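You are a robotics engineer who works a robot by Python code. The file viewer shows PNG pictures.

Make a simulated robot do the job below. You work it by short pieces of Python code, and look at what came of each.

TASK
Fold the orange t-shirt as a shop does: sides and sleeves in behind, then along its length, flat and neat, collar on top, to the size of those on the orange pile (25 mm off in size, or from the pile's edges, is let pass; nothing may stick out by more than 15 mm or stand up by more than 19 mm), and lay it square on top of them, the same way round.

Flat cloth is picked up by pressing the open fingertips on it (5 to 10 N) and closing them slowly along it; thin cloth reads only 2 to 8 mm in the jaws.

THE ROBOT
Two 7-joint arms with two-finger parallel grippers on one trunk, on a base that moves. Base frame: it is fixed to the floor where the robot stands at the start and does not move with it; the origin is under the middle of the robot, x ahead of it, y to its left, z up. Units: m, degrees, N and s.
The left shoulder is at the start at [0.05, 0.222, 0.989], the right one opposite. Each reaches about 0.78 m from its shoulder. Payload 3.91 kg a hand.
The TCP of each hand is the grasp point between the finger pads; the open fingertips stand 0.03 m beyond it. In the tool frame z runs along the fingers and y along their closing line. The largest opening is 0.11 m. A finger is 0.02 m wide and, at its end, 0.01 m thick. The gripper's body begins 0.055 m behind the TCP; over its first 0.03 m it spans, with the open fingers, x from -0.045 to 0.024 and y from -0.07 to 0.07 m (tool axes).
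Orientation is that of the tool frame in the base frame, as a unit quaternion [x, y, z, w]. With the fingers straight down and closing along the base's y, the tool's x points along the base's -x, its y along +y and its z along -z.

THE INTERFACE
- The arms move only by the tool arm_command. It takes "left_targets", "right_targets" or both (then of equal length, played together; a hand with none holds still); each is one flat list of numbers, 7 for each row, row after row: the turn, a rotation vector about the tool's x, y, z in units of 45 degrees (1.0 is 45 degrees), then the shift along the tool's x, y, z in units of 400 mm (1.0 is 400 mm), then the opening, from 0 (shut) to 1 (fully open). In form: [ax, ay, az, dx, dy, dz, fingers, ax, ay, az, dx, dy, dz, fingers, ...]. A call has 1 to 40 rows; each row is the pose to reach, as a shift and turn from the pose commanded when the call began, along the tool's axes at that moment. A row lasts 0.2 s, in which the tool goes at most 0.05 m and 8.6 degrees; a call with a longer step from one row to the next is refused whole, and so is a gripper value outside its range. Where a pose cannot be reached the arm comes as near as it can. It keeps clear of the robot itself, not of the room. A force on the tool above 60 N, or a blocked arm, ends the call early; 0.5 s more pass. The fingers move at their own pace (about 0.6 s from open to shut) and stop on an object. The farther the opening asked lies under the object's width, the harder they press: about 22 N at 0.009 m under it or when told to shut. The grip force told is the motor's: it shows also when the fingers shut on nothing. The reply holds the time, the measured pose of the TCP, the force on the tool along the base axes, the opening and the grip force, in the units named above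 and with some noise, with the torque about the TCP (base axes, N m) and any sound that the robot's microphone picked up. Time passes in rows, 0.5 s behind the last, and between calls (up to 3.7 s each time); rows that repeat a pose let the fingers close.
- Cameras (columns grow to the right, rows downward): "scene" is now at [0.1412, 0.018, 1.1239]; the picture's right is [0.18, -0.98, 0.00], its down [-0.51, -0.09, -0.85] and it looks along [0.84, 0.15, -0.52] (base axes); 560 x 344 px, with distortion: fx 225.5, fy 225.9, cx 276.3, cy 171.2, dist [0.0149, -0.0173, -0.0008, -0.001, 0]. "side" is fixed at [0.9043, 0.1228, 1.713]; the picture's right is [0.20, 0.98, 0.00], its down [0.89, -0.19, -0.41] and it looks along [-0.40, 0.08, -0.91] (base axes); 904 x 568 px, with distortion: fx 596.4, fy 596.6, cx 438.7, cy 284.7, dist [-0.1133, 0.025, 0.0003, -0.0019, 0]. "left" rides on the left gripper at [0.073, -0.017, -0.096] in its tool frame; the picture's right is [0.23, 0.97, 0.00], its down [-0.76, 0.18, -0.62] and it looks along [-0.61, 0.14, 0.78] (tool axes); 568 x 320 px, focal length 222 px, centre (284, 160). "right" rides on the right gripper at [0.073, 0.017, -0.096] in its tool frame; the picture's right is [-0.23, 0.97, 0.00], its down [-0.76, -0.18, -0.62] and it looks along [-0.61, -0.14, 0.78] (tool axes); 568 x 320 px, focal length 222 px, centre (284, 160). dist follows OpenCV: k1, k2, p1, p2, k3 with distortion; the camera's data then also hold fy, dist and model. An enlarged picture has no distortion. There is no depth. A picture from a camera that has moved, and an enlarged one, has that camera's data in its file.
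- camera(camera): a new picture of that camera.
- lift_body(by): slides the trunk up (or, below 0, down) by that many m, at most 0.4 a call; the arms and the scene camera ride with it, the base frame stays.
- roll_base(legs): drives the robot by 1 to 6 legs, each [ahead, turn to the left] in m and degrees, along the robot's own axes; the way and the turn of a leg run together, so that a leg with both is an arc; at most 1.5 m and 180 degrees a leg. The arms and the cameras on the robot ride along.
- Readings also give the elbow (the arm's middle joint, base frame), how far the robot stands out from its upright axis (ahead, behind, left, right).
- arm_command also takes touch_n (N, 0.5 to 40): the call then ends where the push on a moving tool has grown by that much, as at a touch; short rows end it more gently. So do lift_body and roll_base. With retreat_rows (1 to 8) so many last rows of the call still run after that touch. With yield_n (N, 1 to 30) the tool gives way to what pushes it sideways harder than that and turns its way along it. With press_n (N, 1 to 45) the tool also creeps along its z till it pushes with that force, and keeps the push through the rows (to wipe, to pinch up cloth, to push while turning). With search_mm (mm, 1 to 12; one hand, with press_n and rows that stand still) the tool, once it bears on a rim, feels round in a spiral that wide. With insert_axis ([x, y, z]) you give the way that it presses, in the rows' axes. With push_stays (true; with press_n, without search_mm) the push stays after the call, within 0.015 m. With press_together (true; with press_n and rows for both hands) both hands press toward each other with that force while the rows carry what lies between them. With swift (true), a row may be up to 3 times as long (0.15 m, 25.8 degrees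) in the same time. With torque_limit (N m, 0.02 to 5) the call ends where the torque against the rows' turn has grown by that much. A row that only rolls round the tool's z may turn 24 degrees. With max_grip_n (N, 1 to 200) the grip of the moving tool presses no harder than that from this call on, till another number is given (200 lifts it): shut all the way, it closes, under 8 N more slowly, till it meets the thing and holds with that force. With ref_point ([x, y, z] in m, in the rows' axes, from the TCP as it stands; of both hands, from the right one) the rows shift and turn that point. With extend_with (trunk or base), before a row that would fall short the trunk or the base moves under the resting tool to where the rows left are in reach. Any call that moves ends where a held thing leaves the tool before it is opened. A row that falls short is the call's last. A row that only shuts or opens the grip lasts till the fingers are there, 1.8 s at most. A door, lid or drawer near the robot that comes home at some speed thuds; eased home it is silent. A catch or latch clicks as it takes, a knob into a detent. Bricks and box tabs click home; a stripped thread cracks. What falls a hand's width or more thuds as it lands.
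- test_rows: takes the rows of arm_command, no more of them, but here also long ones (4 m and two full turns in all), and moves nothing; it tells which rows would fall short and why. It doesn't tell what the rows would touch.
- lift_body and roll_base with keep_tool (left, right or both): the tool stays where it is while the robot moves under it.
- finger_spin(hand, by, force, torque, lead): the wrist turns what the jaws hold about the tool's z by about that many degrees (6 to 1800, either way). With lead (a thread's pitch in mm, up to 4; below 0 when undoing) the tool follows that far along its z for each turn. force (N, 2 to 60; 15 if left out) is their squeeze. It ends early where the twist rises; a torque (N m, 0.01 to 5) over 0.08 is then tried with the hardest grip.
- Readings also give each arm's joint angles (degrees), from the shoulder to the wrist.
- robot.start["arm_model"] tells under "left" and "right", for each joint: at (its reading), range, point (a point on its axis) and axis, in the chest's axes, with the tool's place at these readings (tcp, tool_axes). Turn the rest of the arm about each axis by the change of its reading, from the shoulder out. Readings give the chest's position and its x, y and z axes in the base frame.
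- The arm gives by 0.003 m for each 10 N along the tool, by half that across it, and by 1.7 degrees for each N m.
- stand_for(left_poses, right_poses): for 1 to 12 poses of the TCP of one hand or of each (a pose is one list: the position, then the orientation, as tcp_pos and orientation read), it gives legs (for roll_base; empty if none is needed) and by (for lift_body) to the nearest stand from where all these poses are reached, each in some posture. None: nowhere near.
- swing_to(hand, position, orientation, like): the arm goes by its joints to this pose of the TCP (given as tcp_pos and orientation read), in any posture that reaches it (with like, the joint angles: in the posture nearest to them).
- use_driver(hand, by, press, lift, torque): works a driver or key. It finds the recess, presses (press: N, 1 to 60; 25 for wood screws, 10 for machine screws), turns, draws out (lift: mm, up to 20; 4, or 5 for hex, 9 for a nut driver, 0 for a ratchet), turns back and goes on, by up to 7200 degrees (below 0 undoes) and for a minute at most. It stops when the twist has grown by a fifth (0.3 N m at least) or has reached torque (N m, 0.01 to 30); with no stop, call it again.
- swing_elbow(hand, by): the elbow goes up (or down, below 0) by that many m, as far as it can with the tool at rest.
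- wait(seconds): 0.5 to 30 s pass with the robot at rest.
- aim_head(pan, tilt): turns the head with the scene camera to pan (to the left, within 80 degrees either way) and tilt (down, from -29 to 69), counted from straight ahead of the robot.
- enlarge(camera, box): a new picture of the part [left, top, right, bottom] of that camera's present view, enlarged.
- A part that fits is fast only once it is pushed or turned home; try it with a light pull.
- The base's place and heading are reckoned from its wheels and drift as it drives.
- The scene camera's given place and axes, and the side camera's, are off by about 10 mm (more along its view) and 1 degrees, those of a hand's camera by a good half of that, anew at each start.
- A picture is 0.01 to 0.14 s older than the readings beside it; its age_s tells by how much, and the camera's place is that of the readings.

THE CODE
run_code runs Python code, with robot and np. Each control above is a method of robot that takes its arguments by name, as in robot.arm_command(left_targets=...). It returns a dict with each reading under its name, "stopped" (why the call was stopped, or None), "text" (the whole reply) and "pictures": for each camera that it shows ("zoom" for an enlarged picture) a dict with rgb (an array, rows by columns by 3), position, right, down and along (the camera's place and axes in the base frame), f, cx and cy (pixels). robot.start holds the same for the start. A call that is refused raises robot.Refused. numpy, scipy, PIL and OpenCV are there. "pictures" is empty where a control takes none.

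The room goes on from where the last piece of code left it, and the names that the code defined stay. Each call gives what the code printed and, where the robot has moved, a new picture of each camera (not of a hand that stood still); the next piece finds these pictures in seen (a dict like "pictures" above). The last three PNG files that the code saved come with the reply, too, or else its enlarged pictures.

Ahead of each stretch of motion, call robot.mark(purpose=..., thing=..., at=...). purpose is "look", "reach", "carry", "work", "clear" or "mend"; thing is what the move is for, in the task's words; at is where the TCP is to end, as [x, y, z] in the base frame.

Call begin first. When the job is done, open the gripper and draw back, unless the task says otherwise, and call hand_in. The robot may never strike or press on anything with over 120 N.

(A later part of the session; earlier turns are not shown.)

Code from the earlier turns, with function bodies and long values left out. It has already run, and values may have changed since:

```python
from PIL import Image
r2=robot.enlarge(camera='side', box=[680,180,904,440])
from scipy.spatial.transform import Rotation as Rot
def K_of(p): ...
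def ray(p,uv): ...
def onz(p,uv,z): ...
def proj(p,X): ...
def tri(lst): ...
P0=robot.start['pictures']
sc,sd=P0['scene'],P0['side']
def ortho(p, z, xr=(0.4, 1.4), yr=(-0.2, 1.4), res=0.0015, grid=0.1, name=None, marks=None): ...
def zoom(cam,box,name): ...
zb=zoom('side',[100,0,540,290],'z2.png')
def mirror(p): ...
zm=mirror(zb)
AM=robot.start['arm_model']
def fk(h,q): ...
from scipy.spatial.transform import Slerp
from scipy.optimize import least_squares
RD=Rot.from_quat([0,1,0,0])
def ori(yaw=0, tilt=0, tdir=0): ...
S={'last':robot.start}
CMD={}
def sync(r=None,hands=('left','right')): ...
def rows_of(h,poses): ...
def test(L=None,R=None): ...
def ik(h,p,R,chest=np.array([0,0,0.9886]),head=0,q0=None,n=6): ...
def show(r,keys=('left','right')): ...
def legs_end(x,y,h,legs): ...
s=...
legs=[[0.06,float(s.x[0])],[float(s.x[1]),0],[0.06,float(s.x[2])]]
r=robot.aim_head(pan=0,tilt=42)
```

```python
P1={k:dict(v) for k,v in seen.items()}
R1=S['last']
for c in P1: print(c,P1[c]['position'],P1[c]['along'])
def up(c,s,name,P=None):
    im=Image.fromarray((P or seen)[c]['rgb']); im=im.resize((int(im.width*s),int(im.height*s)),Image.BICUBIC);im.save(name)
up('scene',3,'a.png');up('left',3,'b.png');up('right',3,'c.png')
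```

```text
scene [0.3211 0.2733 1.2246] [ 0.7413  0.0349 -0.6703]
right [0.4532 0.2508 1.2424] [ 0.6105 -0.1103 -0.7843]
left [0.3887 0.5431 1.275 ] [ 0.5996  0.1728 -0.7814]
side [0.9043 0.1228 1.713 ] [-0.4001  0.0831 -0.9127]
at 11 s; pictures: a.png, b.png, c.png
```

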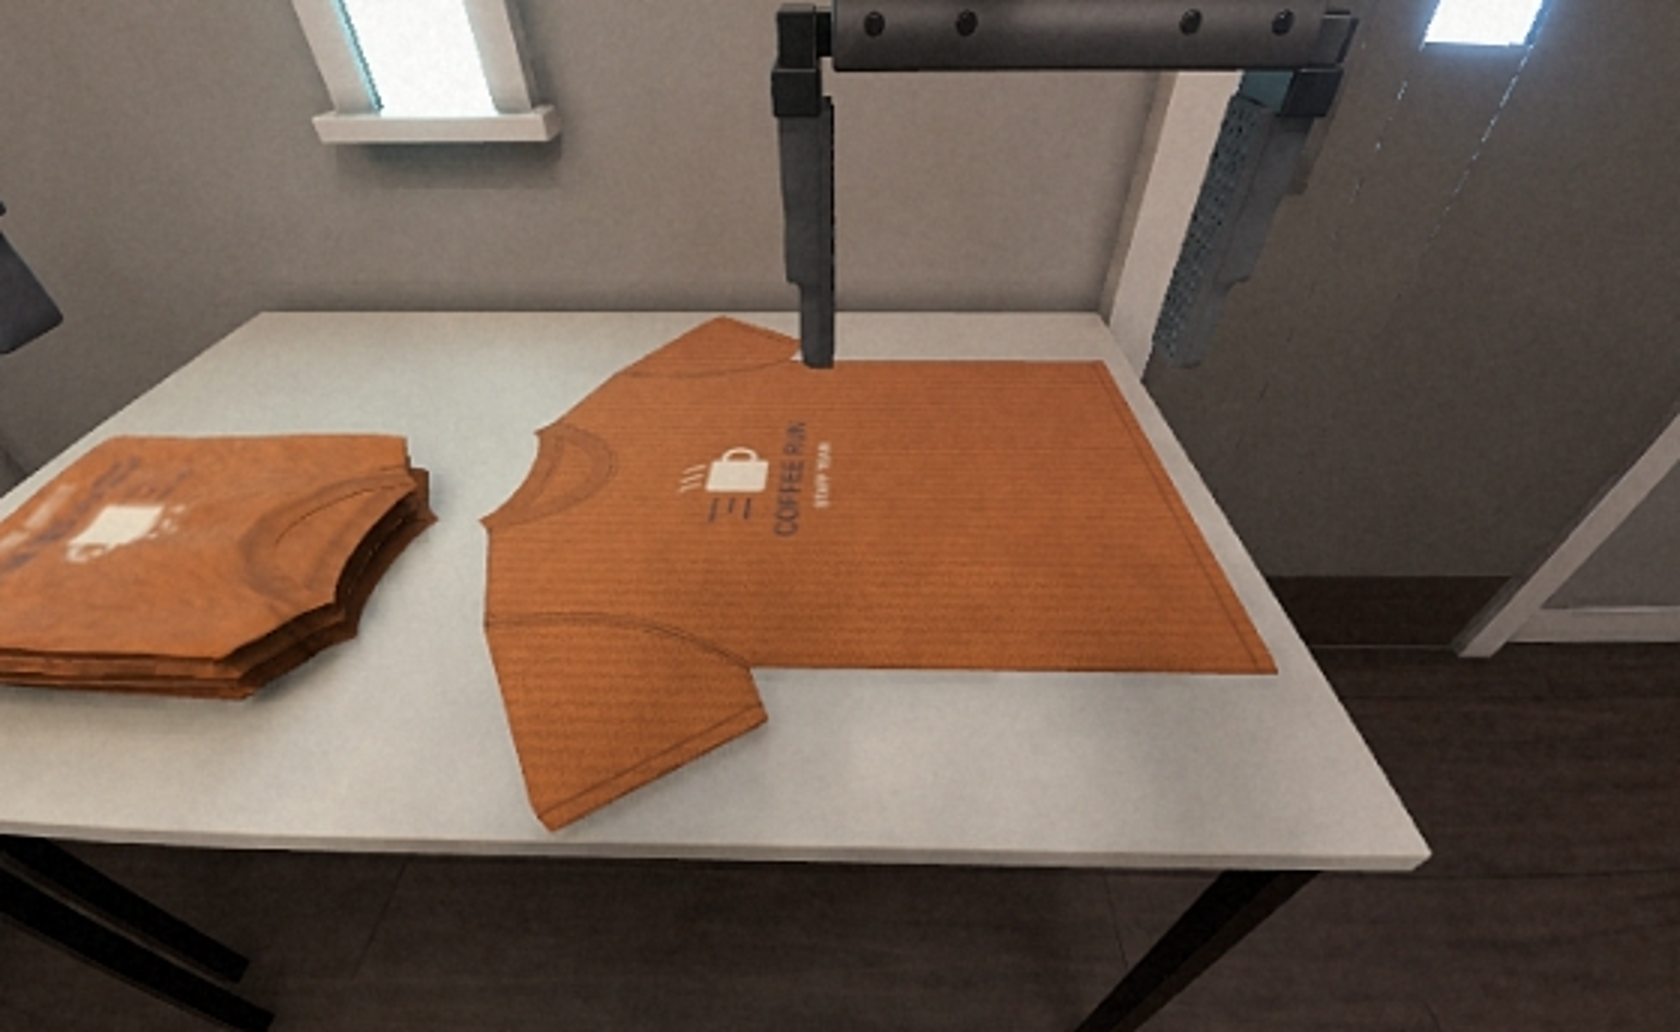

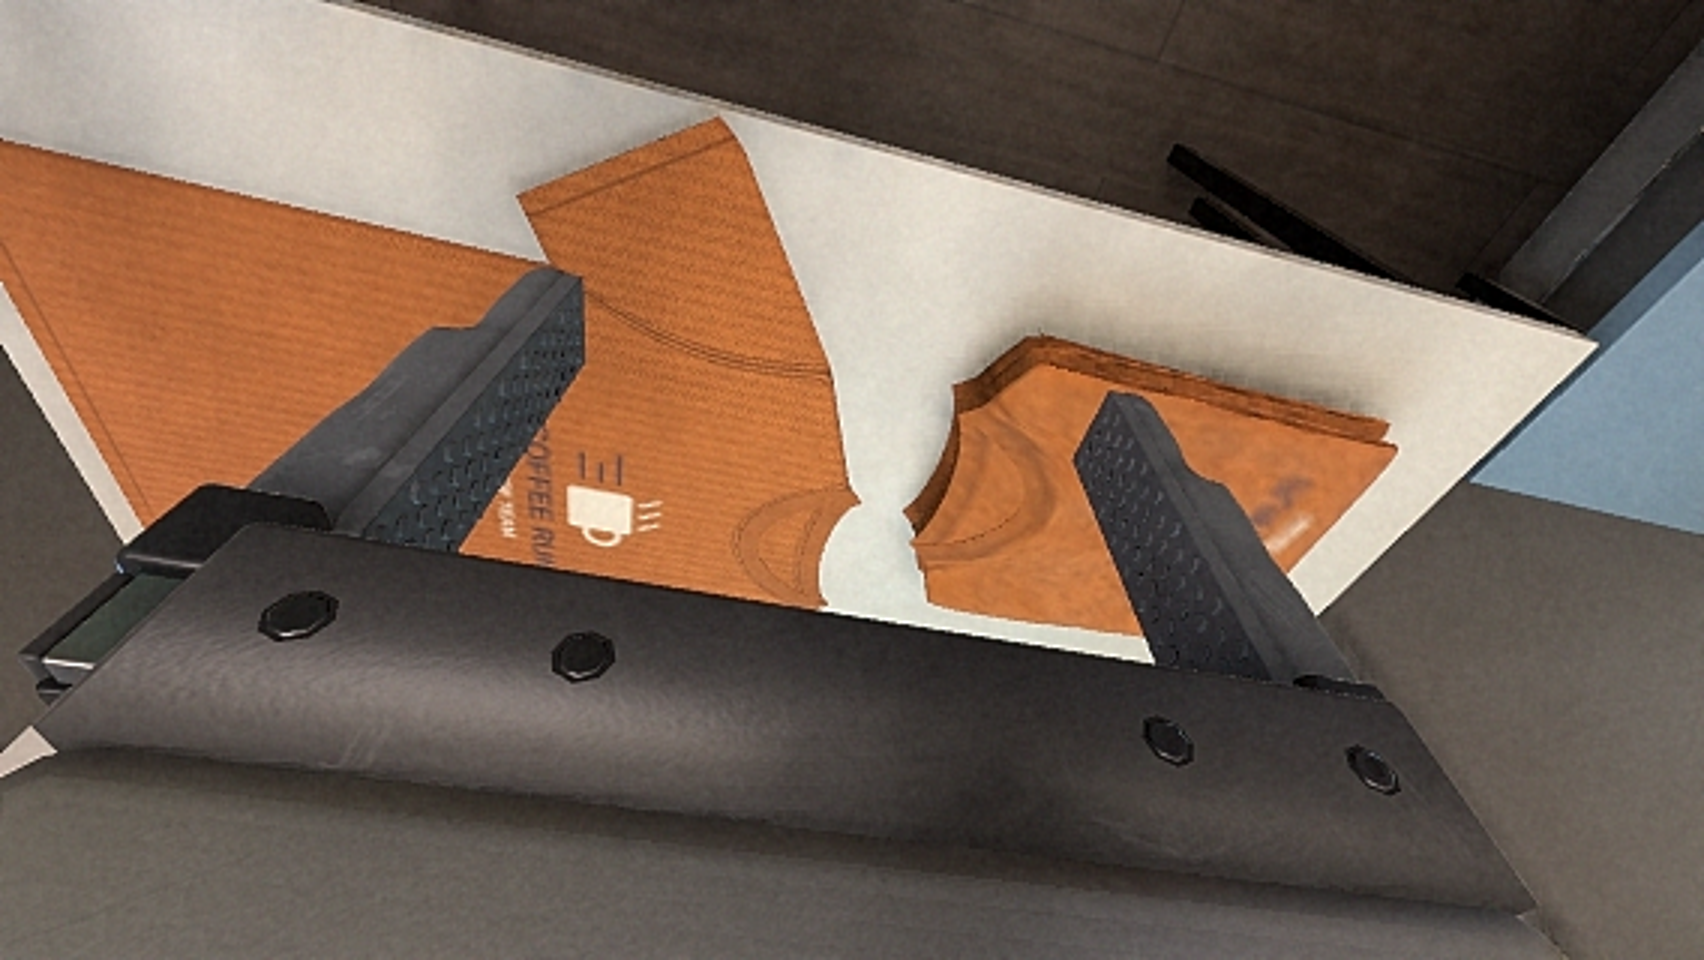

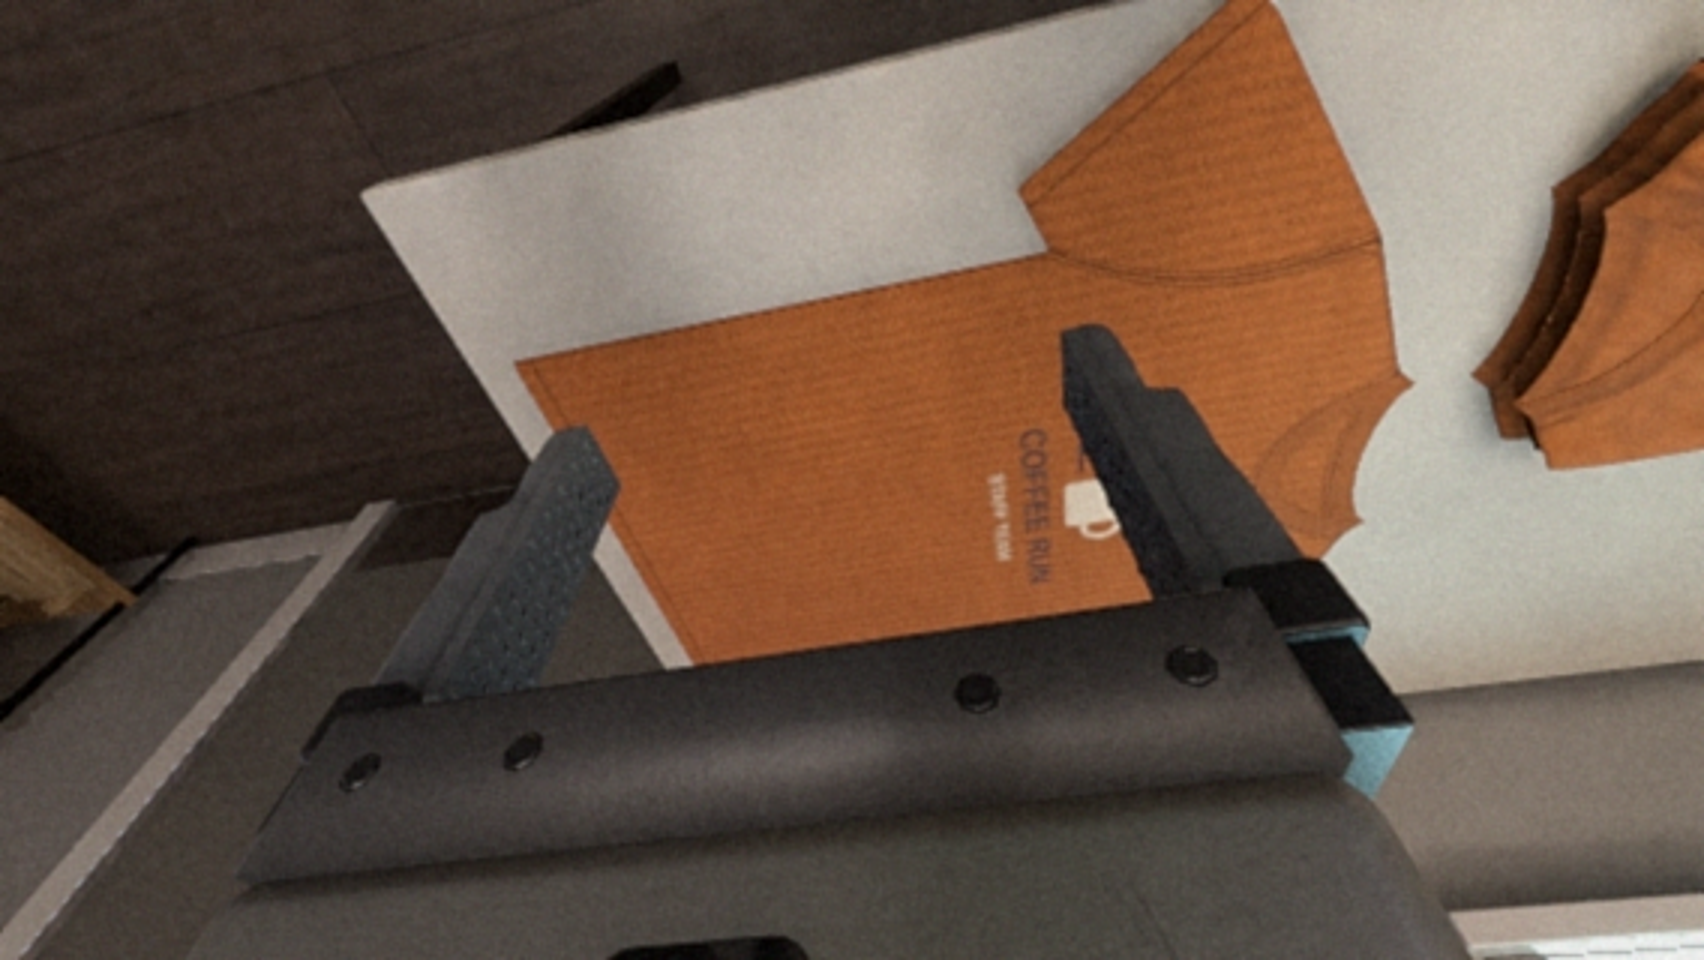

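```python
def sc_(d,s): return {k:(v[0]/s,v[1]/s) for k,v in d.items()}
OBS=[]
OBS.append(('scene',1,P1['scene'],sc_({'T_nr':(1431,853),'hem_n':(1277,673),'hem_f':(1102,361),'tip_n':(553,832),'und_n':(768,718),'pit_n':(751,667),'sh_n':(486,627),'col_n':(479,521),'col_f':(534,431),'tip_f':(722,316),'T_fr':(1101,313),'T_fl':(262,312),'p_cn':(335,600),'p_cf':(415,480),'p_sn':(228,657),'p_sf':(406,436),'p_ff':(112,436),'b_cf':(438,519),'b_cn':(356,637)},3)))
OBS.append(('left',1,P1['left'],sc_({'tip_n':(720,116),'und_n':(516,196),'sh_n':(831,372),'col_n':(862,503),'T_nl':(1598,345),'p_fn':(1398,447),'p_cf':(913,543),'p_sn':(1045,363),'p_sf':(928,602),'b_cf':(903,511),'b_cn':(952,386)},3)))
OBS.append(('right',1,P1['right'],sc_({'T_nr':(360,194),'hem_n':(515,362),'und_n':(1018,191),'pit_n':(1047,252),'sh_n':(1380,238),'col_n':(1414,381),'col_f':(1364,520),'b_cf':(1472,376),'b_cn':(1553,187),'p_cn':(1605,209),'p_cf':(1514,403),'p_sf':(1549,468)},3)))
OBS.append(('side',1,sd,sc_({'T_nr':(404,491),'hem_n':(456,598),'tip_n':(886,379),'und_n':(798,470),'pit_n':(827,505),'sh_n':(1029,488),'col_n':(1122,585),'col_f':(1183,724)},1.5)))
OBS.append(('side',1,r2['pictures']['zoom'],{'p_cn':(496,253),'p_cf':(587,429),'p_sf':(692,493),'p_sn':(515,163),'p_fn':(853,87),'b_cn':(467,270),'b_cf':(549,438)}))
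OBS.append(('scene',0,sc,sc_({'T_nr':(722,455),'hem_n':(676,376),'tip_n':(241,405),'und_n':(380,373),'pit_n':(381,356),'col_n':(277,296),'col_f':(326,265),'T_fl':(214,218),'tip_f':(452,227)},2)))
OBS.append(('right',0,P0['right'],{'T_nr':(281,147),'hem_n':(313,195),'und_n':(514,141),'pit_n':(517,158)}))
OBS.append(('left',0,P0['left'],{'T_nr':(76,121),'tip_n':(353,166),'und_n':(286,185)}))
def toolpt(r,h,v): return np.array(r[h+'_tcp_pos'])+Rot.from_quat(r[h+'_orientation']).apply(v)
for h in('left','right'):
    print(h,proj(P1[h],[toolpt(R1,h,[x,y,0.03]) for y in(-0.055,0.055) for x in (0.01,-0.01)])*3)
print(proj(P1['scene'],[toolpt(R1,'right',[0.01,y,0.03]) for y in(-0.065,-0.055,0.055,0.065)])*3)
CAL={c:np.zeros(6) for c in('scene','side','left','right')}
def corr(p,c,cal=None,drift=None):
    v=(cal or CAL)[c];q=dict(p)
    A=np.stack([p['right'],p['down'],p['along']],1);u,_,vt=np.linalg.svd(A);A=u@vt
    pos=np.array(p['position'])+A@v[3:];A=A@Rot.from_rotvec(v[:3]).as_matrix()
    if drift is not None:
        Rz=Rot.from_euler('z',drift[2]).as_matrix();pos=Rz@pos+[drift[0],drift[1],0];A=Rz@A
    q['position']=pos;q['right'],q['down'],q['along']=A.T
    return q
names=sorted({k for o in OBS for k in o[3]})
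X0={}
for n in names:
    o=[o for o in OBS if n in o[3]][0];X0[n]=onz(o[2],[o[3][n]],0.82 if n.startswith('p_') else 0.772)[0]
KNOWN=[]
def bundle():
    cams=list(CAL)
    def unpack(v):
        cal={c:v[6*i:6*i+6] for i,c in enumerate(cams)};return cal,v[24:27],v[27],{n:v[28+3*i:31+3*i] for i,n in enumerate(names)}
    def f(v):
        cal,dr,zt,X=unpack(v);e=[]
        for c,st,p,d in OBS:
            q=corr(p,c,cal,dr if st==0 else None);ks=list(d)
            w=1/0.7 if p['f']<700 else 1/3.
            e+=list(((proj(q,[X[k] for k in ks])-np.array([d[k] for k in ks]))*w).ravel())
        for c,p,pts,uv,sg in KNOWN:
            e+=list(((proj(corr(p,c,cal),pts)-np.array(uv))/sg).ravel())
        for c in cams:
            s=0.6 if c in('left','right') else 1
            e+=list(cal[c][:3]/np.radians(0.7*s))+list(cal[c][3:]/(np.array([0.007,0.007,0.012])*s))
        e+=list(dr/[0.005,0.005,0.008])
        for n in names:
            if n.startswith('T_'): e.append((X[n][2]-zt)/0.0003)
            elif n[:2] not in('p_','b_'): e.append((X[n][2]-zt-0.003)/0.001)
            elif n=='p_ff': e.append((X[n][2]-X['p_fn'][2])/0.003)
        return np.array(e)
    v0=np.r_[np.zeros(27),0.772,np.concatenate([X0[n] for n in names])]
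    s=least_squares(f,v0,loss='soft_l1',x_scale=0.01)
    return unpack(s.x),s
(cal,dr,zt,X),s=bundle()
print('rms',np.sqrt(np.mean(s.fun**2)),'zt',zt,'drift',dr)
for c in cal: print(c,np.degrees(cal[c][:3]),cal[c][3:])
for n in names: print(n,X[n])
zs=zoom('side',[380,100,560,220],'z1.png');zs2=zoom('side',[630,0,820,130],'z2.png');zs3=zoom('scene',[250,70,420,140],'z3.png')
```

```text
left [[ 591.0584  285.9959]
 [ 592.209   373.2343]
 [1105.1112  394.8746]
 [1066.7735  465.2549]]
right [[ 597.5523  398.992 ]
 [ 636.1911  469.0257]
 [1111.827   289.4962]
 [1110.908   376.4768]]
[[1175.2997  359.1901]
 [1143.8841  359.1026]
 [ 798.2541  357.9218]
 [ 766.7982  357.7594]]
rms 0.8071636764681224 zt 0.7769884978846483 drift [ 0.0024 -0.0011 -0.0079]
scene [ 0.4353 -0.6731  0.2637] [-0.0054  0.0005 -0.0095]
side [-0.2348 -0.0095  0.9219] [-0.0053  0.0008 -0.0025]
left [ 0.0884 -1.1234 -0.1631] [-0.0001  0.0015  0.0012]
right [-0.0076  0.2192 -0.2028] [ 0.001  -0.0017 -0.0118]
T_fl [1.2489 1.2064 0.777 ]
T_fr [ 1.2872 -0.0718  0.777 ]
T_nl [0.4745 1.1866 0.777 ]
T_nr [ 0.511  -0.0935  0.7769]
b_cf [0.7947 0.6983 0.7819]
b_cn [0.6485 0.6955 0.7818]
col_f [0.9499 0.6615 0.7798]
col_n [0.795  0.6566 0.7797]
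hem_f [ 1.137 -0.036  0.78 ]
hem_n [ 0.6462 -0.0516  0.78  ]
p_cf [0.7995 0.7058 0.8198]
p_cn [0.6518 0.6961 0.8223]
p_ff [0.8532 1.0611 0.8306]
p_fn [0.5793 1.0475 0.8306]
p_sf [0.8608 0.7449 0.8326]
p_sn [0.5875 0.7381 0.8304]
pit_n [0.6329 0.3629 0.7805]
sh_n [0.6653 0.5936 0.7798]
tip_f [1.2541 0.4926 0.78  ]
tip_n [0.4981 0.4753 0.7801]
und_n [0.5873 0.3423 0.7808]
at 11 s; pictures: z1.png, z2.png, z3.png
```

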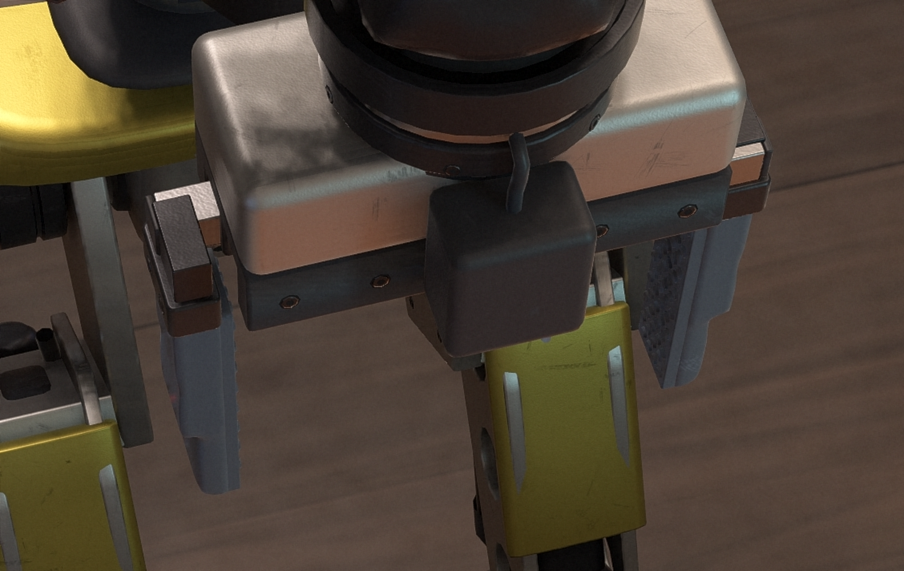

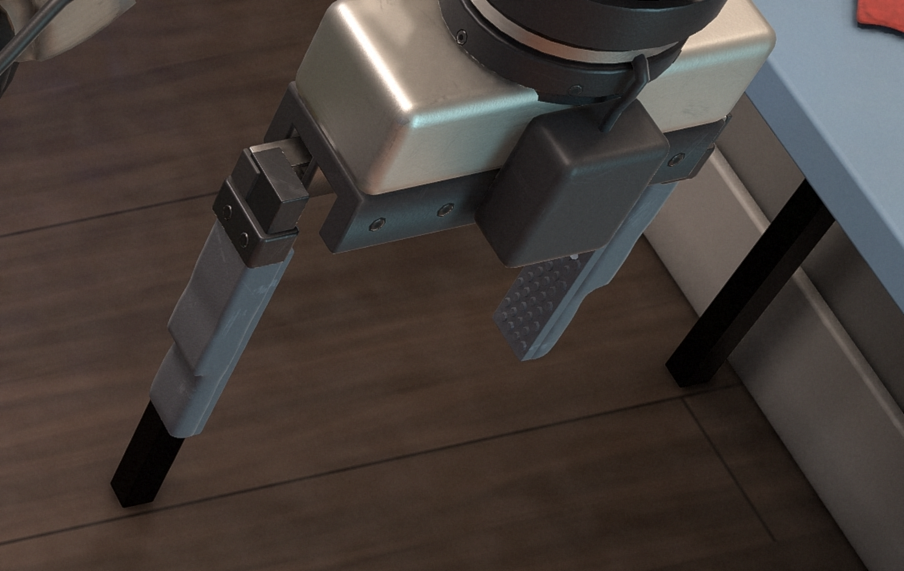

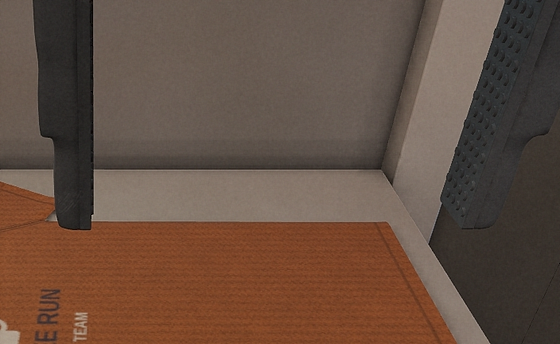

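```python
tp=lambda h,x,y:toolpt(R1,h,[x,y,0.03])
KNOWN=[('side',zs,[tp('right',-.01,-.055),tp('right',-.01,.055)],[(240,488),(665,390)],5.),
('side',zs2,[tp('left',-.01,-.055),tp('left',-.01,.055),tp('left',.01,.055)],[(201,434),(523,361),(494,316)],5.),
('scene',zs3,[tp('right',.01,.055),tp('right',.01,-.055),tp('right',-.01,-.055)],[(90,229),(464,229),(441,203)],3.),
('left',P1['left'],[tp('left',x,y) for y in(-.055,.055) for x in(.01,-.01)],np.array([(583,277),(585,362),(1111,391),(1074,460)])/3,1.5),
('right',P1['right'],[tp('right',x,y) for y in(-.055,.055) for x in(.01,-.01)],np.array([(585,427),(620,487),(1061,332),(1064,405)])/3,1.5)]
(cal,dr,zt,X),s=bundle()
print('rms',np.sqrt(np.mean(s.fun**2)),'zt',zt,'drift',dr)
for c in cal: print(c,np.degrees(cal[c][:3]),cal[c][3:])
for c,p,pts,uv,sg in KNOWN: print(c,(proj(corr(p,c,cal),pts)-np.array(uv)).round(1).tolist())
CAL.update(cal)
for n in names: print(n,X[n])
d=X['T_nl']-X['T_nr'];print('table ang',np.degrees(np.arctan2(-d[0],d[1])),np.linalg.norm(d))
hc=(X['hem_n']+X['hem_f'])/2;cc=(X['col_n']+X['col_f'])/2;d=cc-hc;print('shirt',hc,cc,np.linalg.norm(d),np.degrees(np.arctan2(-d[0],d[1])),'w',np.linalg.norm(X['hem_n']-X['hem_f']),'span',np.linalg.norm(X['tip_n']-X['tip_f']))
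ortho(corr(P1['scene'],'scene'),0.78,name='o1.png');ortho(corr(sd,'side'),0.78,name='o2.png');ortho(corr(r2['pictures']['zoom'],'side'),0.83,xr=(0.45,1.0),yr=(0.55,1.25),res=0.0008,grid=0.05,name='o3.png');
```

```text
rms 0.8088512776117966 zt 0.7767927549572304 drift [ 0.0037 -0.0002 -0.0085]
scene [ 0.2514 -0.9401  0.2436] [-0.0083 -0.0009 -0.0071]
side [-0.3929  0.1716  0.7886] [-0.003  -0.0027  0.0015]
left [ 0.072  -0.8911 -0.2301] [0.0026 0.0013 0.0032]
right [-0.2745  0.3493 -0.2591] [ 0.0059 -0.0057 -0.011 ]
side [[0.5, -0.7], [-6.6, -1.3]]
side [[4.3, -0.8], [0.4, -0.5], [0.1, -1.6]]
scene [[3.2, 1.3], [-0.9, -0.1], [-1.1, -5.8]]
left [[0.4, -0.5], [0.5, 1.1], [-0.1, -0.9], [-0.8, 0.4]]
right [[0.3, -0.9], [0.8, 0.3], [-0.2, -1.0], [-0.4, 0.5]]
T_fl [1.2438 1.2115 0.7768]
T_fr [ 1.28   -0.0605  0.7768]
T_nl [0.4724 1.1911 0.7768]
T_nr [ 0.5122 -0.0866  0.7767]
b_cf [0.7933 0.7034 0.7818]
b_cn [0.6475 0.7001 0.7816]
col_f [0.9485 0.6675 0.7795]
col_n [0.7938 0.662  0.7795]
hem_f [ 1.1321 -0.026   0.7798]
hem_n [ 0.6466 -0.0448  0.7798]
p_cf [0.798  0.7109 0.8196]
p_cn [0.6506 0.7007 0.8221]
p_ff [0.8516 1.0674 0.8303]
p_fn [0.5777 1.0522 0.8303]
p_sf [0.8591 0.7501 0.8325]
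p_sn [0.5863 0.7423 0.831 ]
pit_n [0.6324 0.3683 0.7804]
sh_n [0.6644 0.5986 0.7797]
tip_f [1.248  0.4986 0.7797]
tip_n [0.4981 0.48   0.78  ]
und_n [0.5871 0.3477 0.7807]
table ang 1.7866747363138797 1.278323127911704
shirt [ 0.8894 -0.0354  0.7798] [0.8711 0.6647 0.7795] 0.7003645766977427 1.4891386179371495 w 0.48589010628796303 span 0.7500817579759734
at 11 s; pictures: o1.png, o2.png, o3.png
```

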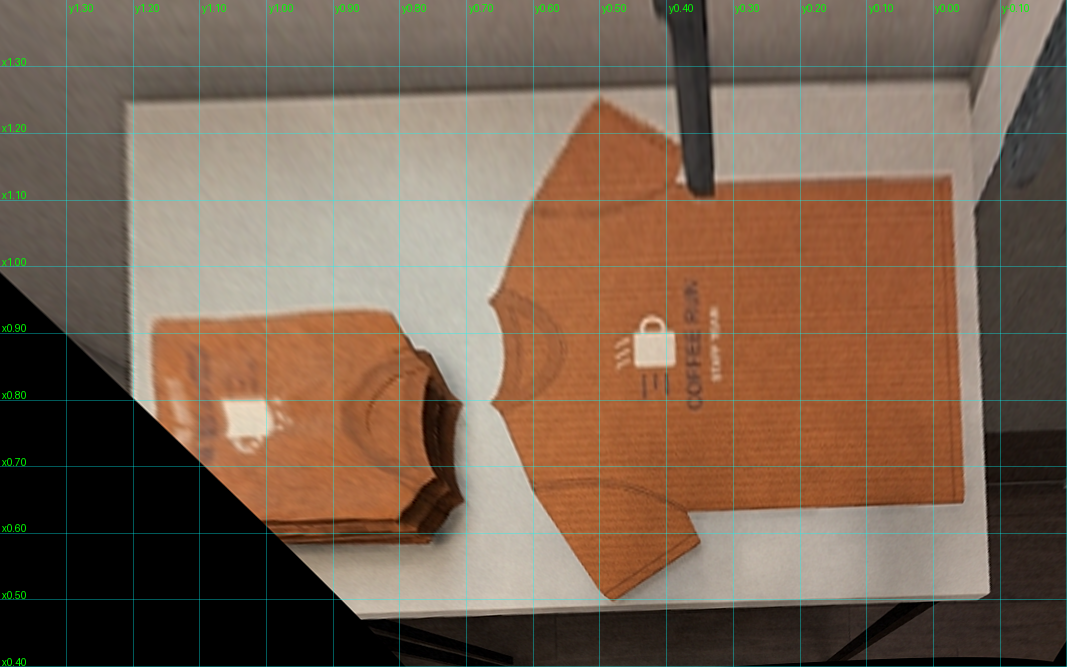

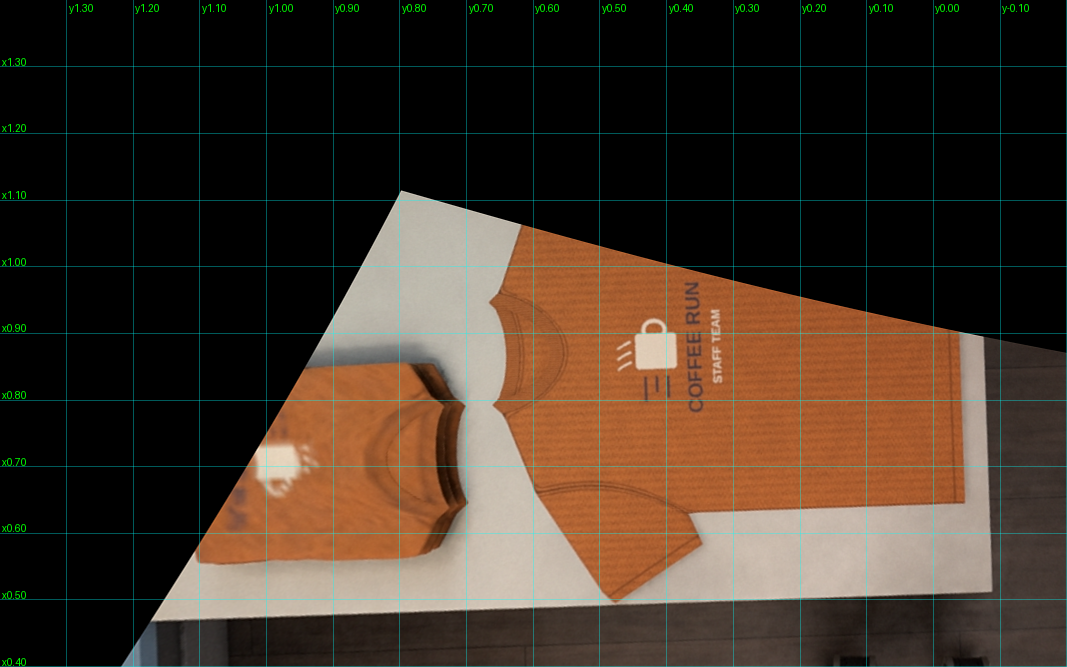

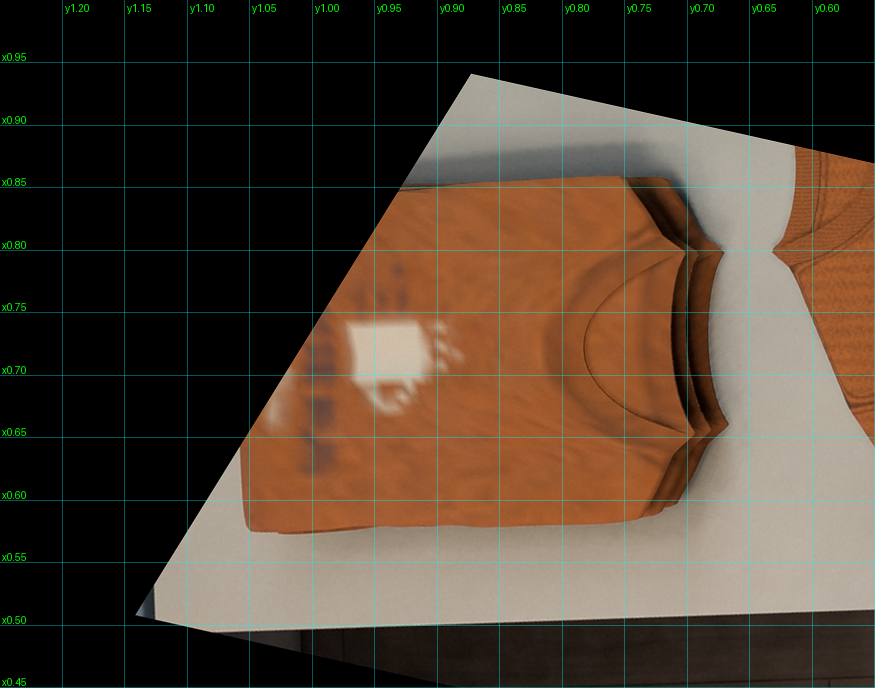

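```python
ZT=0.777
A0=np.radians(1.7);Uv=np.array([np.cos(A0),np.sin(A0),0]);Vv=np.array([-np.sin(A0),np.cos(A0),0]);O=np.array([0.889,-0.036,ZT])
def W(u,v,h=0): return O+u*Uv+v*Vv+np.array([0,0,h])
def UV(p): d=np.array(p,float)-O[:len(p)];return np.array([d[:2]@Uv[:2],d[:2]@Vv[:2]]+([d[2]] if len(p)>2 else []))
def tip(p,R,g): return (np.array(p)-R.apply([0,0,0.03]),R,g)   # fingertip position -> TCP pose
from scipy.interpolate import PchipInterpolator
def sample(h,way,ts,knots):
    w=[tuple(CMD[h])]+list(way)
    P=PchipInterpolator(knots,np.array([x[0] for x in w]))(ts)
    Rs=Slerp(knots,Rot.concatenate([x[1] for x in w]))(ts)
    G=np.interp(ts,knots,[x[2] for x in w])
    return [(P[i],Rs[i],G[i]) for i in range(len(ts))]
def plan(L=None,R=None,step=0.04,dstep=7.5,ease=0.5,nmin=1):
    ways={h:w for h,w in(('left',L),('right',R)) if w}
    n=len(next(iter(ways.values())));seg=np.full(n,1e-3)
    for h,w in ways.items():
        w=[tuple(CMD[h])]+list(w)
        for i in range(n):
            seg[i]=max(seg[i],np.linalg.norm(np.array(w[i+1][0])-w[i][0])/step,np.degrees((w[i][1].inv()*w[i+1][1]).magnitude())/dstep)
    knots=np.r_[0,np.cumsum(seg)]/seg.sum()
    N=max(nmin,int(np.ceil(seg.sum())))
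    while True:
        t=np.arange(1,N+1)/N;ts=np.clip((1-ease)*t+ease*(0.5-0.5*np.cos(np.pi*t)),0,knots[-1])
        out={h:sample(h,w,ts,knots) for h,w in ways.items()};ok=True
        for h,ps in out.items():
            q=[tuple(CMD[h])]+ps
            for a,b in zip(q[:-1],q[1:]):
                if np.linalg.norm(b[0]-a[0])>min(0.049,step*1.2) or np.degrees((a[1].inv()*b[1]).magnitude())>8.4: ok=False
        if ok: return out
        N+=1
def run(pl,**kw):
    args={h+'_targets':rows_of(h,ps) for h,ps in pl.items()}
    r=robot.arm_command(**args,**kw);show(r,tuple(pl))
    for h,ps in pl.items():
        if r['stopped'] or 'press_n' in kw or 'yield_n' in kw or np.linalg.norm(np.array(r[h+'_tcp_pos'])-ps[-1][0])>0.006:
            CMD[h]=[np.array(r[h+'_tcp_pos'],float),Rot.from_quat(r[h+'_orientation']),ps[-1][2]];print('  synced',h,np.array(r[h+'_tcp_pos'])-ps[-1][0])
        else: CMD[h]=[np.array(ps[-1][0]),ps[-1][1],ps[-1][2]]
    extra=[l for l in r['text'].split('\n') if not l.startswith(('left_','right_','clock','trunk','robot x','stands','chest','head'))]
    if extra: print('  ',extra)
    return r
def tst(pl): print(test(pl.get('left'),pl.get('right')) or 'ok')
sync()
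YL,YR=90+1.7,-90+1.7
G0=0.05/0.11
pR=W(-0.138,0.024);pL=W(-0.138,0.637)
print(pR,pL)
pl=plan(R=[tip(pR+[0,0,0.07],ori(YR),G0)]);tst(pl)
robot.mark(purpose='reach',thing='orange t-shirt',at=list(map(float,pR+[0,0,0.03])))
r=run(pl)
q=r['right_joint angles']
tl=tip(pL+[0,0,0.10],ori(YL),1)
print(ik('left',tl[0],tl[1],np.array(r['chest position']),2.7,q0=q,n=1))
```

```text
[ 0.7503 -0.0161  0.777 ] [0.7322 0.5966 0.777 ]
every row is in reach
t 13.9 stopped: None | base [0.1835, 0.2696, 2.7] chest [0.1865, 0.2669, 1.1085]
  right [0.7506, -0.0165, 0.8771] F [-0.2, 0.4, -0.3] w 0.0492 g 0.1 q [101.2, 39.9, -119.6, 67.3, -72.6, 73.2, -66.4]
   ["right joints allow a turn about the tool's z of: [240.0, -100.0]"]
(np.float64(0.01958051018476813), array([ 103.1302,   38.8246, -117.3578,   65.9276,  -72.975 ,   76.2526,  -68.0964]))
at 14 s; pictures: scene, right, side
```

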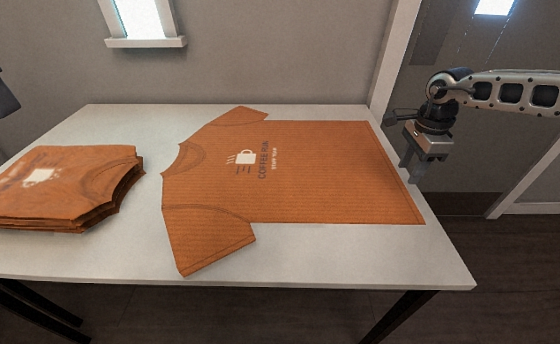

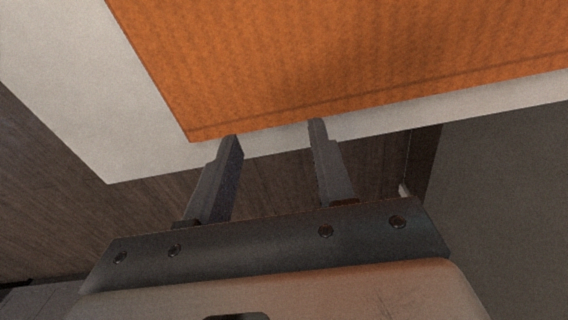

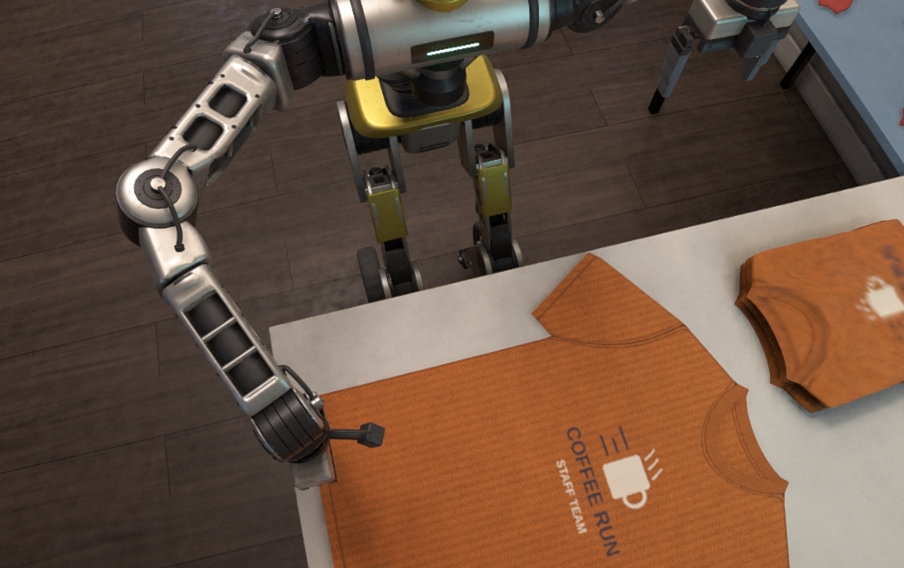

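```python
P2={k:dict(v) for k,v in seen.items()}
robot.mark(purpose='reach',thing='orange t-shirt',at=list(map(float,pL+[0,0,0.03])))
r=robot.swing_to(hand='left',position=[float(x) for x in tl[0]],orientation=[float(x) for x in tl[1].as_quat()],like=[103,39,-118,66,-73,76,-68]);show(r)
CMD['left']=[np.array(r['left_tcp_pos']),Rot.from_quat(r['left_orientation']),1.0]
def cam(c):
    return corr(robot.camera(camera=c)['pictures'][c],c)
def foot(p,R,w):
    p=np.array(p);return [p+R.apply([x,y,0]) for x in(-.01,.01) for y in(-w/2,w/2)]
ortho(cam('right'),ZT+0.004,xr=(0.6,0.9),yr=(-0.12,0.15),res=0.0005,grid=0.05,name='o1.png',marks=foot(pR,ori(YR),0.05)+[X['hem_n']])
ortho(cam('left'),ZT+0.004,xr=(0.6,1.0),yr=(0.45,0.75),res=0.0005,grid=0.05,name='o2.png',marks=foot(pL,ori(YL),0.05)+[X['col_n'],X['sh_n'],X['col_f']]);
```

```text
t 18.7 stopped: None | base [0.1835, 0.2696, 2.7] chest [0.1865, 0.267, 1.1085]
  left [0.7322, 0.597, 0.9071] F [-0.3, -2.0, 1.6] w 0.1099 g 0.0 q [101.1, 38.5, -114.0, 64.0, -74.3, 78.8, -68.9]
  right [0.7503, -0.0161, 0.8772] F [1.2, 0.1, 0.9] w 0.0492 g 0.1 q [102.0, 39.5, -121.3, 67.4, -71.4, 72.4, -66.6]
at 19 s; pictures: scene, left, side, o1.png, o2.png
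```

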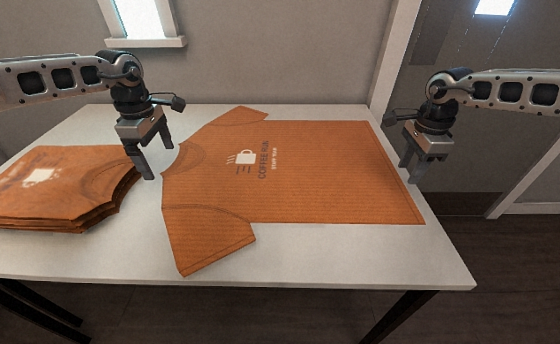

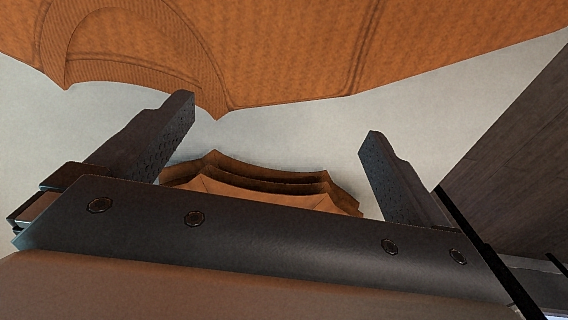

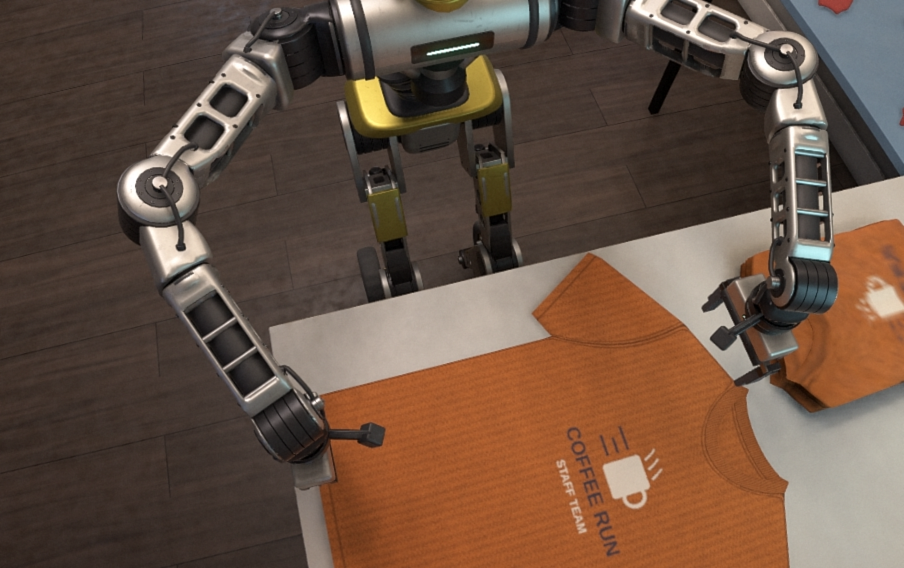

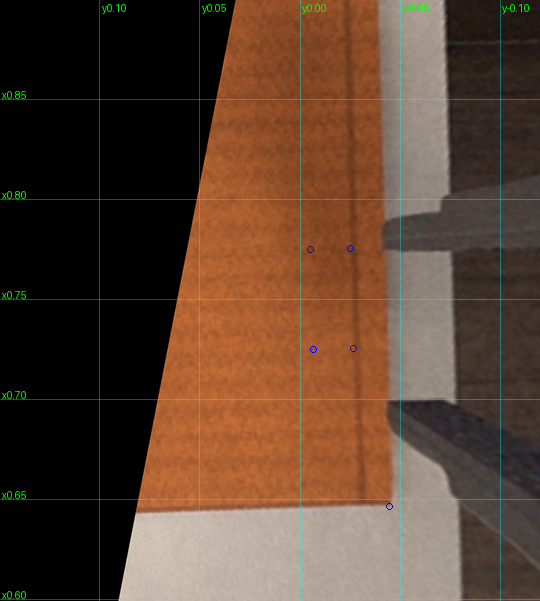

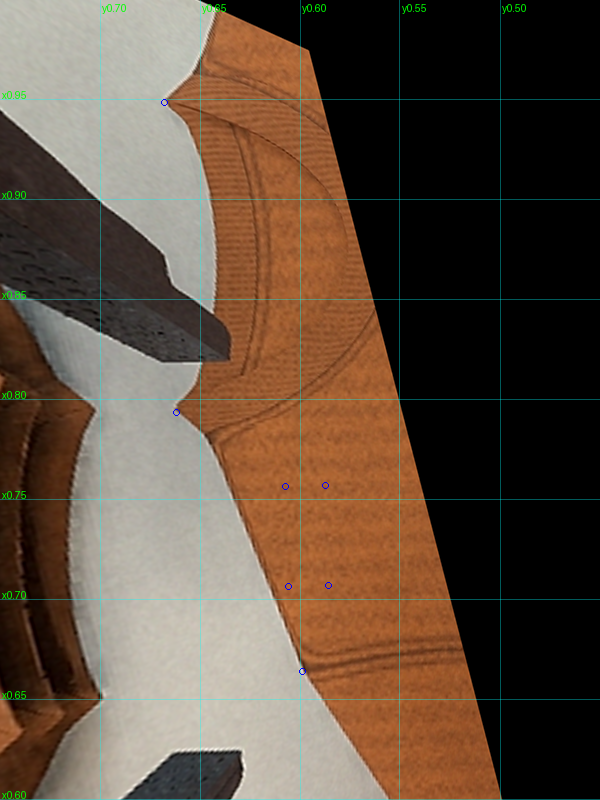

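```python
pR=W(-0.138,0.021)
pl=plan(L=[tip(pL+[0,0,0.014],ori(YL),G0)],R=[tip(pR+[0,0,0.014],ori(YR),G0)],step=0.03);run(pl)
hold=lambda h,gs:[(CMD[h][0],CMD[h][1],g) for g in gs]
r=run({h:hold(h,[G0]*8) for h in('left','right')},press_n=7)
print(r['text'])
```

```text
t 19.8 stopped: None | base [0.1835, 0.2696, 2.7] chest [0.1864, 0.2669, 1.1086]
  left [0.7323, 0.5965, 0.8206] F [0.7, -1.3, 1.5] w 0.0502 g 0.0 q [91.1, 36.2, -114.5, 60.1, -76.8, 70.1, -69.6]
  right [0.7507, -0.0191, 0.8209] F [0.6, 0.2, -0.1] w 0.0492 g 0.0 q [95.0, 38.1, -121.4, 64.0, -72.8, 66.8, -67.8]
   ["left joints allow a turn about the tool's z of: [100.0, -250.0]", "right joints allow a turn about the tool's z of: [240.0, -100.0]"]
t 21.6 stopped: None | base [0.1835, 0.2696, 2.7] chest [0.1856, 0.2668, 1.1086]
  left [0.7321, 0.5961, 0.812] F [0.5, 0.0, 7.3] w 0.0498 g 0.2 q [89.9, 35.9, -114.5, 59.4, -77.0, 69.0, -69.9]
  right [0.7513, -0.0188, 0.8128] F [-0.3, 0.3, 5.8] w 0.0492 g 0.0 q [93.7, 37.6, -121.2, 63.0, -73.0, 65.9, -68.0]
  synced left [-0.0001 -0.0005 -0.009 ]
  synced right [ 0.0009  0.0003 -0.0082]
   ["left joints allow a turn about the tool's z of: [100.0, -250.0]", "right joints allow a turn about the tool's z of: [240.0, -100.0]"]
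clock: 21.6
left_tcp_pos: [0.7321, 0.5961, 0.812]
left_orientation: [0.718, -0.696, 0.001, -0.001]
left_contact_force: [0.5, 0.0, 7.3]
left_mean force: [0.68, -0.93, 2.05]
left_moment: [-0.02, 0.27, 0.07]
left_gripper_width: 0.0498
left_grip_force: 0.2
left_joint angles: [89.9, 35.9, -114.5, 59.4, -77.0, 69.0, -69.9]
left_elbow: [0.47, 0.663, 1.1]
right_tcp_pos: [0.7513, -0.0188, 0.8128]
right_orientation: [0.697, 0.718, 0.001, 0.0]
right_contact_force: [-0.3, 0.3, 5.8]
right_mean force: [-0.87, 0.27, 3.81]
right_moment: [-0.02, -0.04, -0.01]
right_gripper_width: 0.0492
right_grip_force: 0.0
right_joint angles: [93.7, 37.6, -121.2, 63.0, -73.0, 65.9, -68.0]
right_elbow: [0.501, -0.109, 1.114]
left joints allow a turn about the tool's z of: [100.0, -250.0]
right joints allow a turn about the tool's z of: [240.0, -100.0]
trunk travel left (down, up): [-0.351, 0.132]
robot x, y, heading: [0.1835, 0.2696, 2.7]
stands out: [0.62, 0.29, 0.45, 0.46]
chest position: [0.1856, 0.2668, 1.1086]
chest axes: [[0.9988, 0.0483, 0.0012], [-0.0483, 0.9988, 0.0001], [-0.0012, -0.0002, 1.0]]
head pan, tilt: [-0.1, 42.1]
at 22 s; pictures: scene, right, left, side
```

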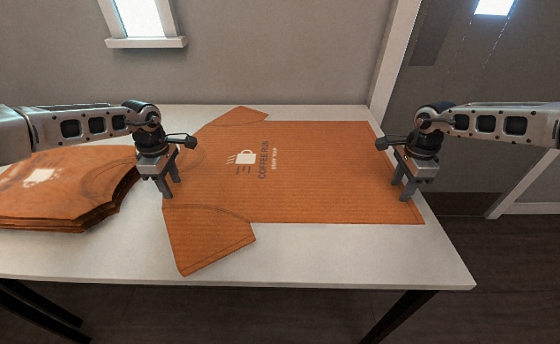

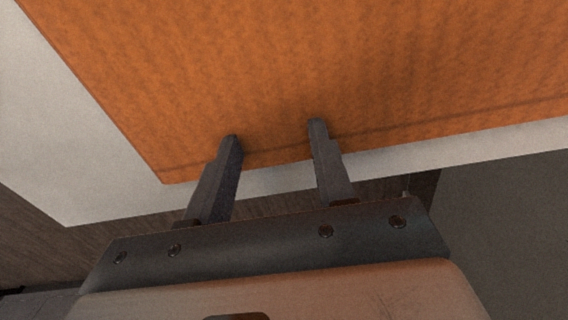

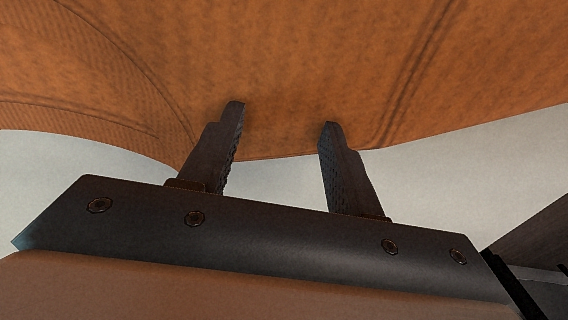

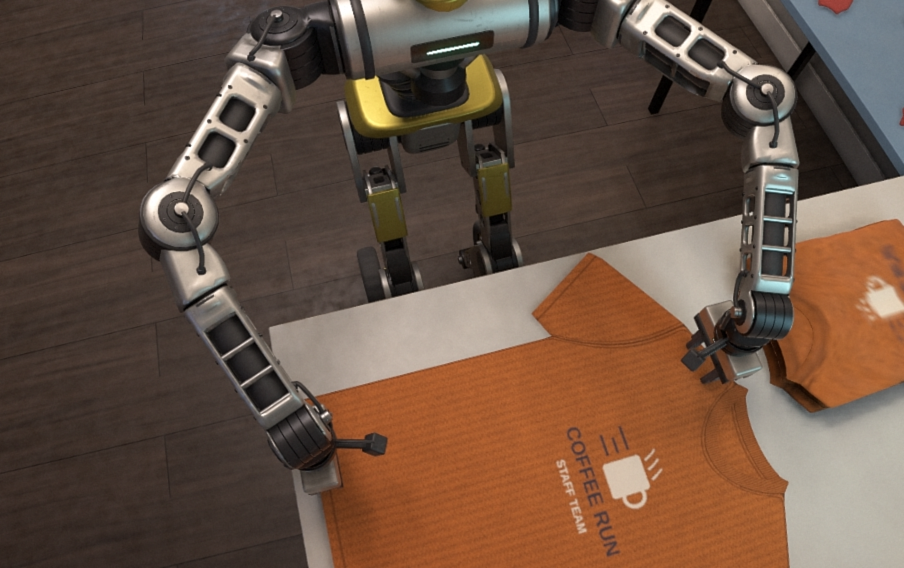

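```python
robot.mark(purpose='work',thing='orange t-shirt',at=list(map(float,CMD['right'][0])))
gs=[G0,G0]+list(np.linspace(0.05,0.014,8)[1:]/0.11)+[0.05,0,0,0]
r=run({h:hold(h,gs) for h in('left','right')},press_n=8)
zoom('scene',[110,140,210,230],'z1.png');zoom('scene',[360,150,450,235],'z2.png');
```

```text
t 30.8 stopped: None | base [0.1835, 0.2696, 2.7] chest [0.1855, 0.267, 1.1085]
  left [0.7326, 0.596, 0.8122] F [0.8, -1.4, 8.1] w 0.0069 g 3.6 q [89.9, 35.8, -114.3, 59.4, -77.3, 69.0, -69.8]
  right [0.7517, -0.0183, 0.8128] F [-0.6, 0.4, 7.4] w 0.0063 g 3.5 q [93.6, 37.7, -121.0, 63.3, -73.5, 65.8, -67.8]
  synced left [ 0.0005 -0.0001  0.0002]
  synced right [0.0004 0.0005 0.    ]
   ["left joints allow a turn about the tool's z of: [100.0, -250.0]", "right joints allow a turn about the tool's z of: [240.0, -100.0]"]
at 31 s; pictures: scene, right, left, side, z1.png, z2.png
```

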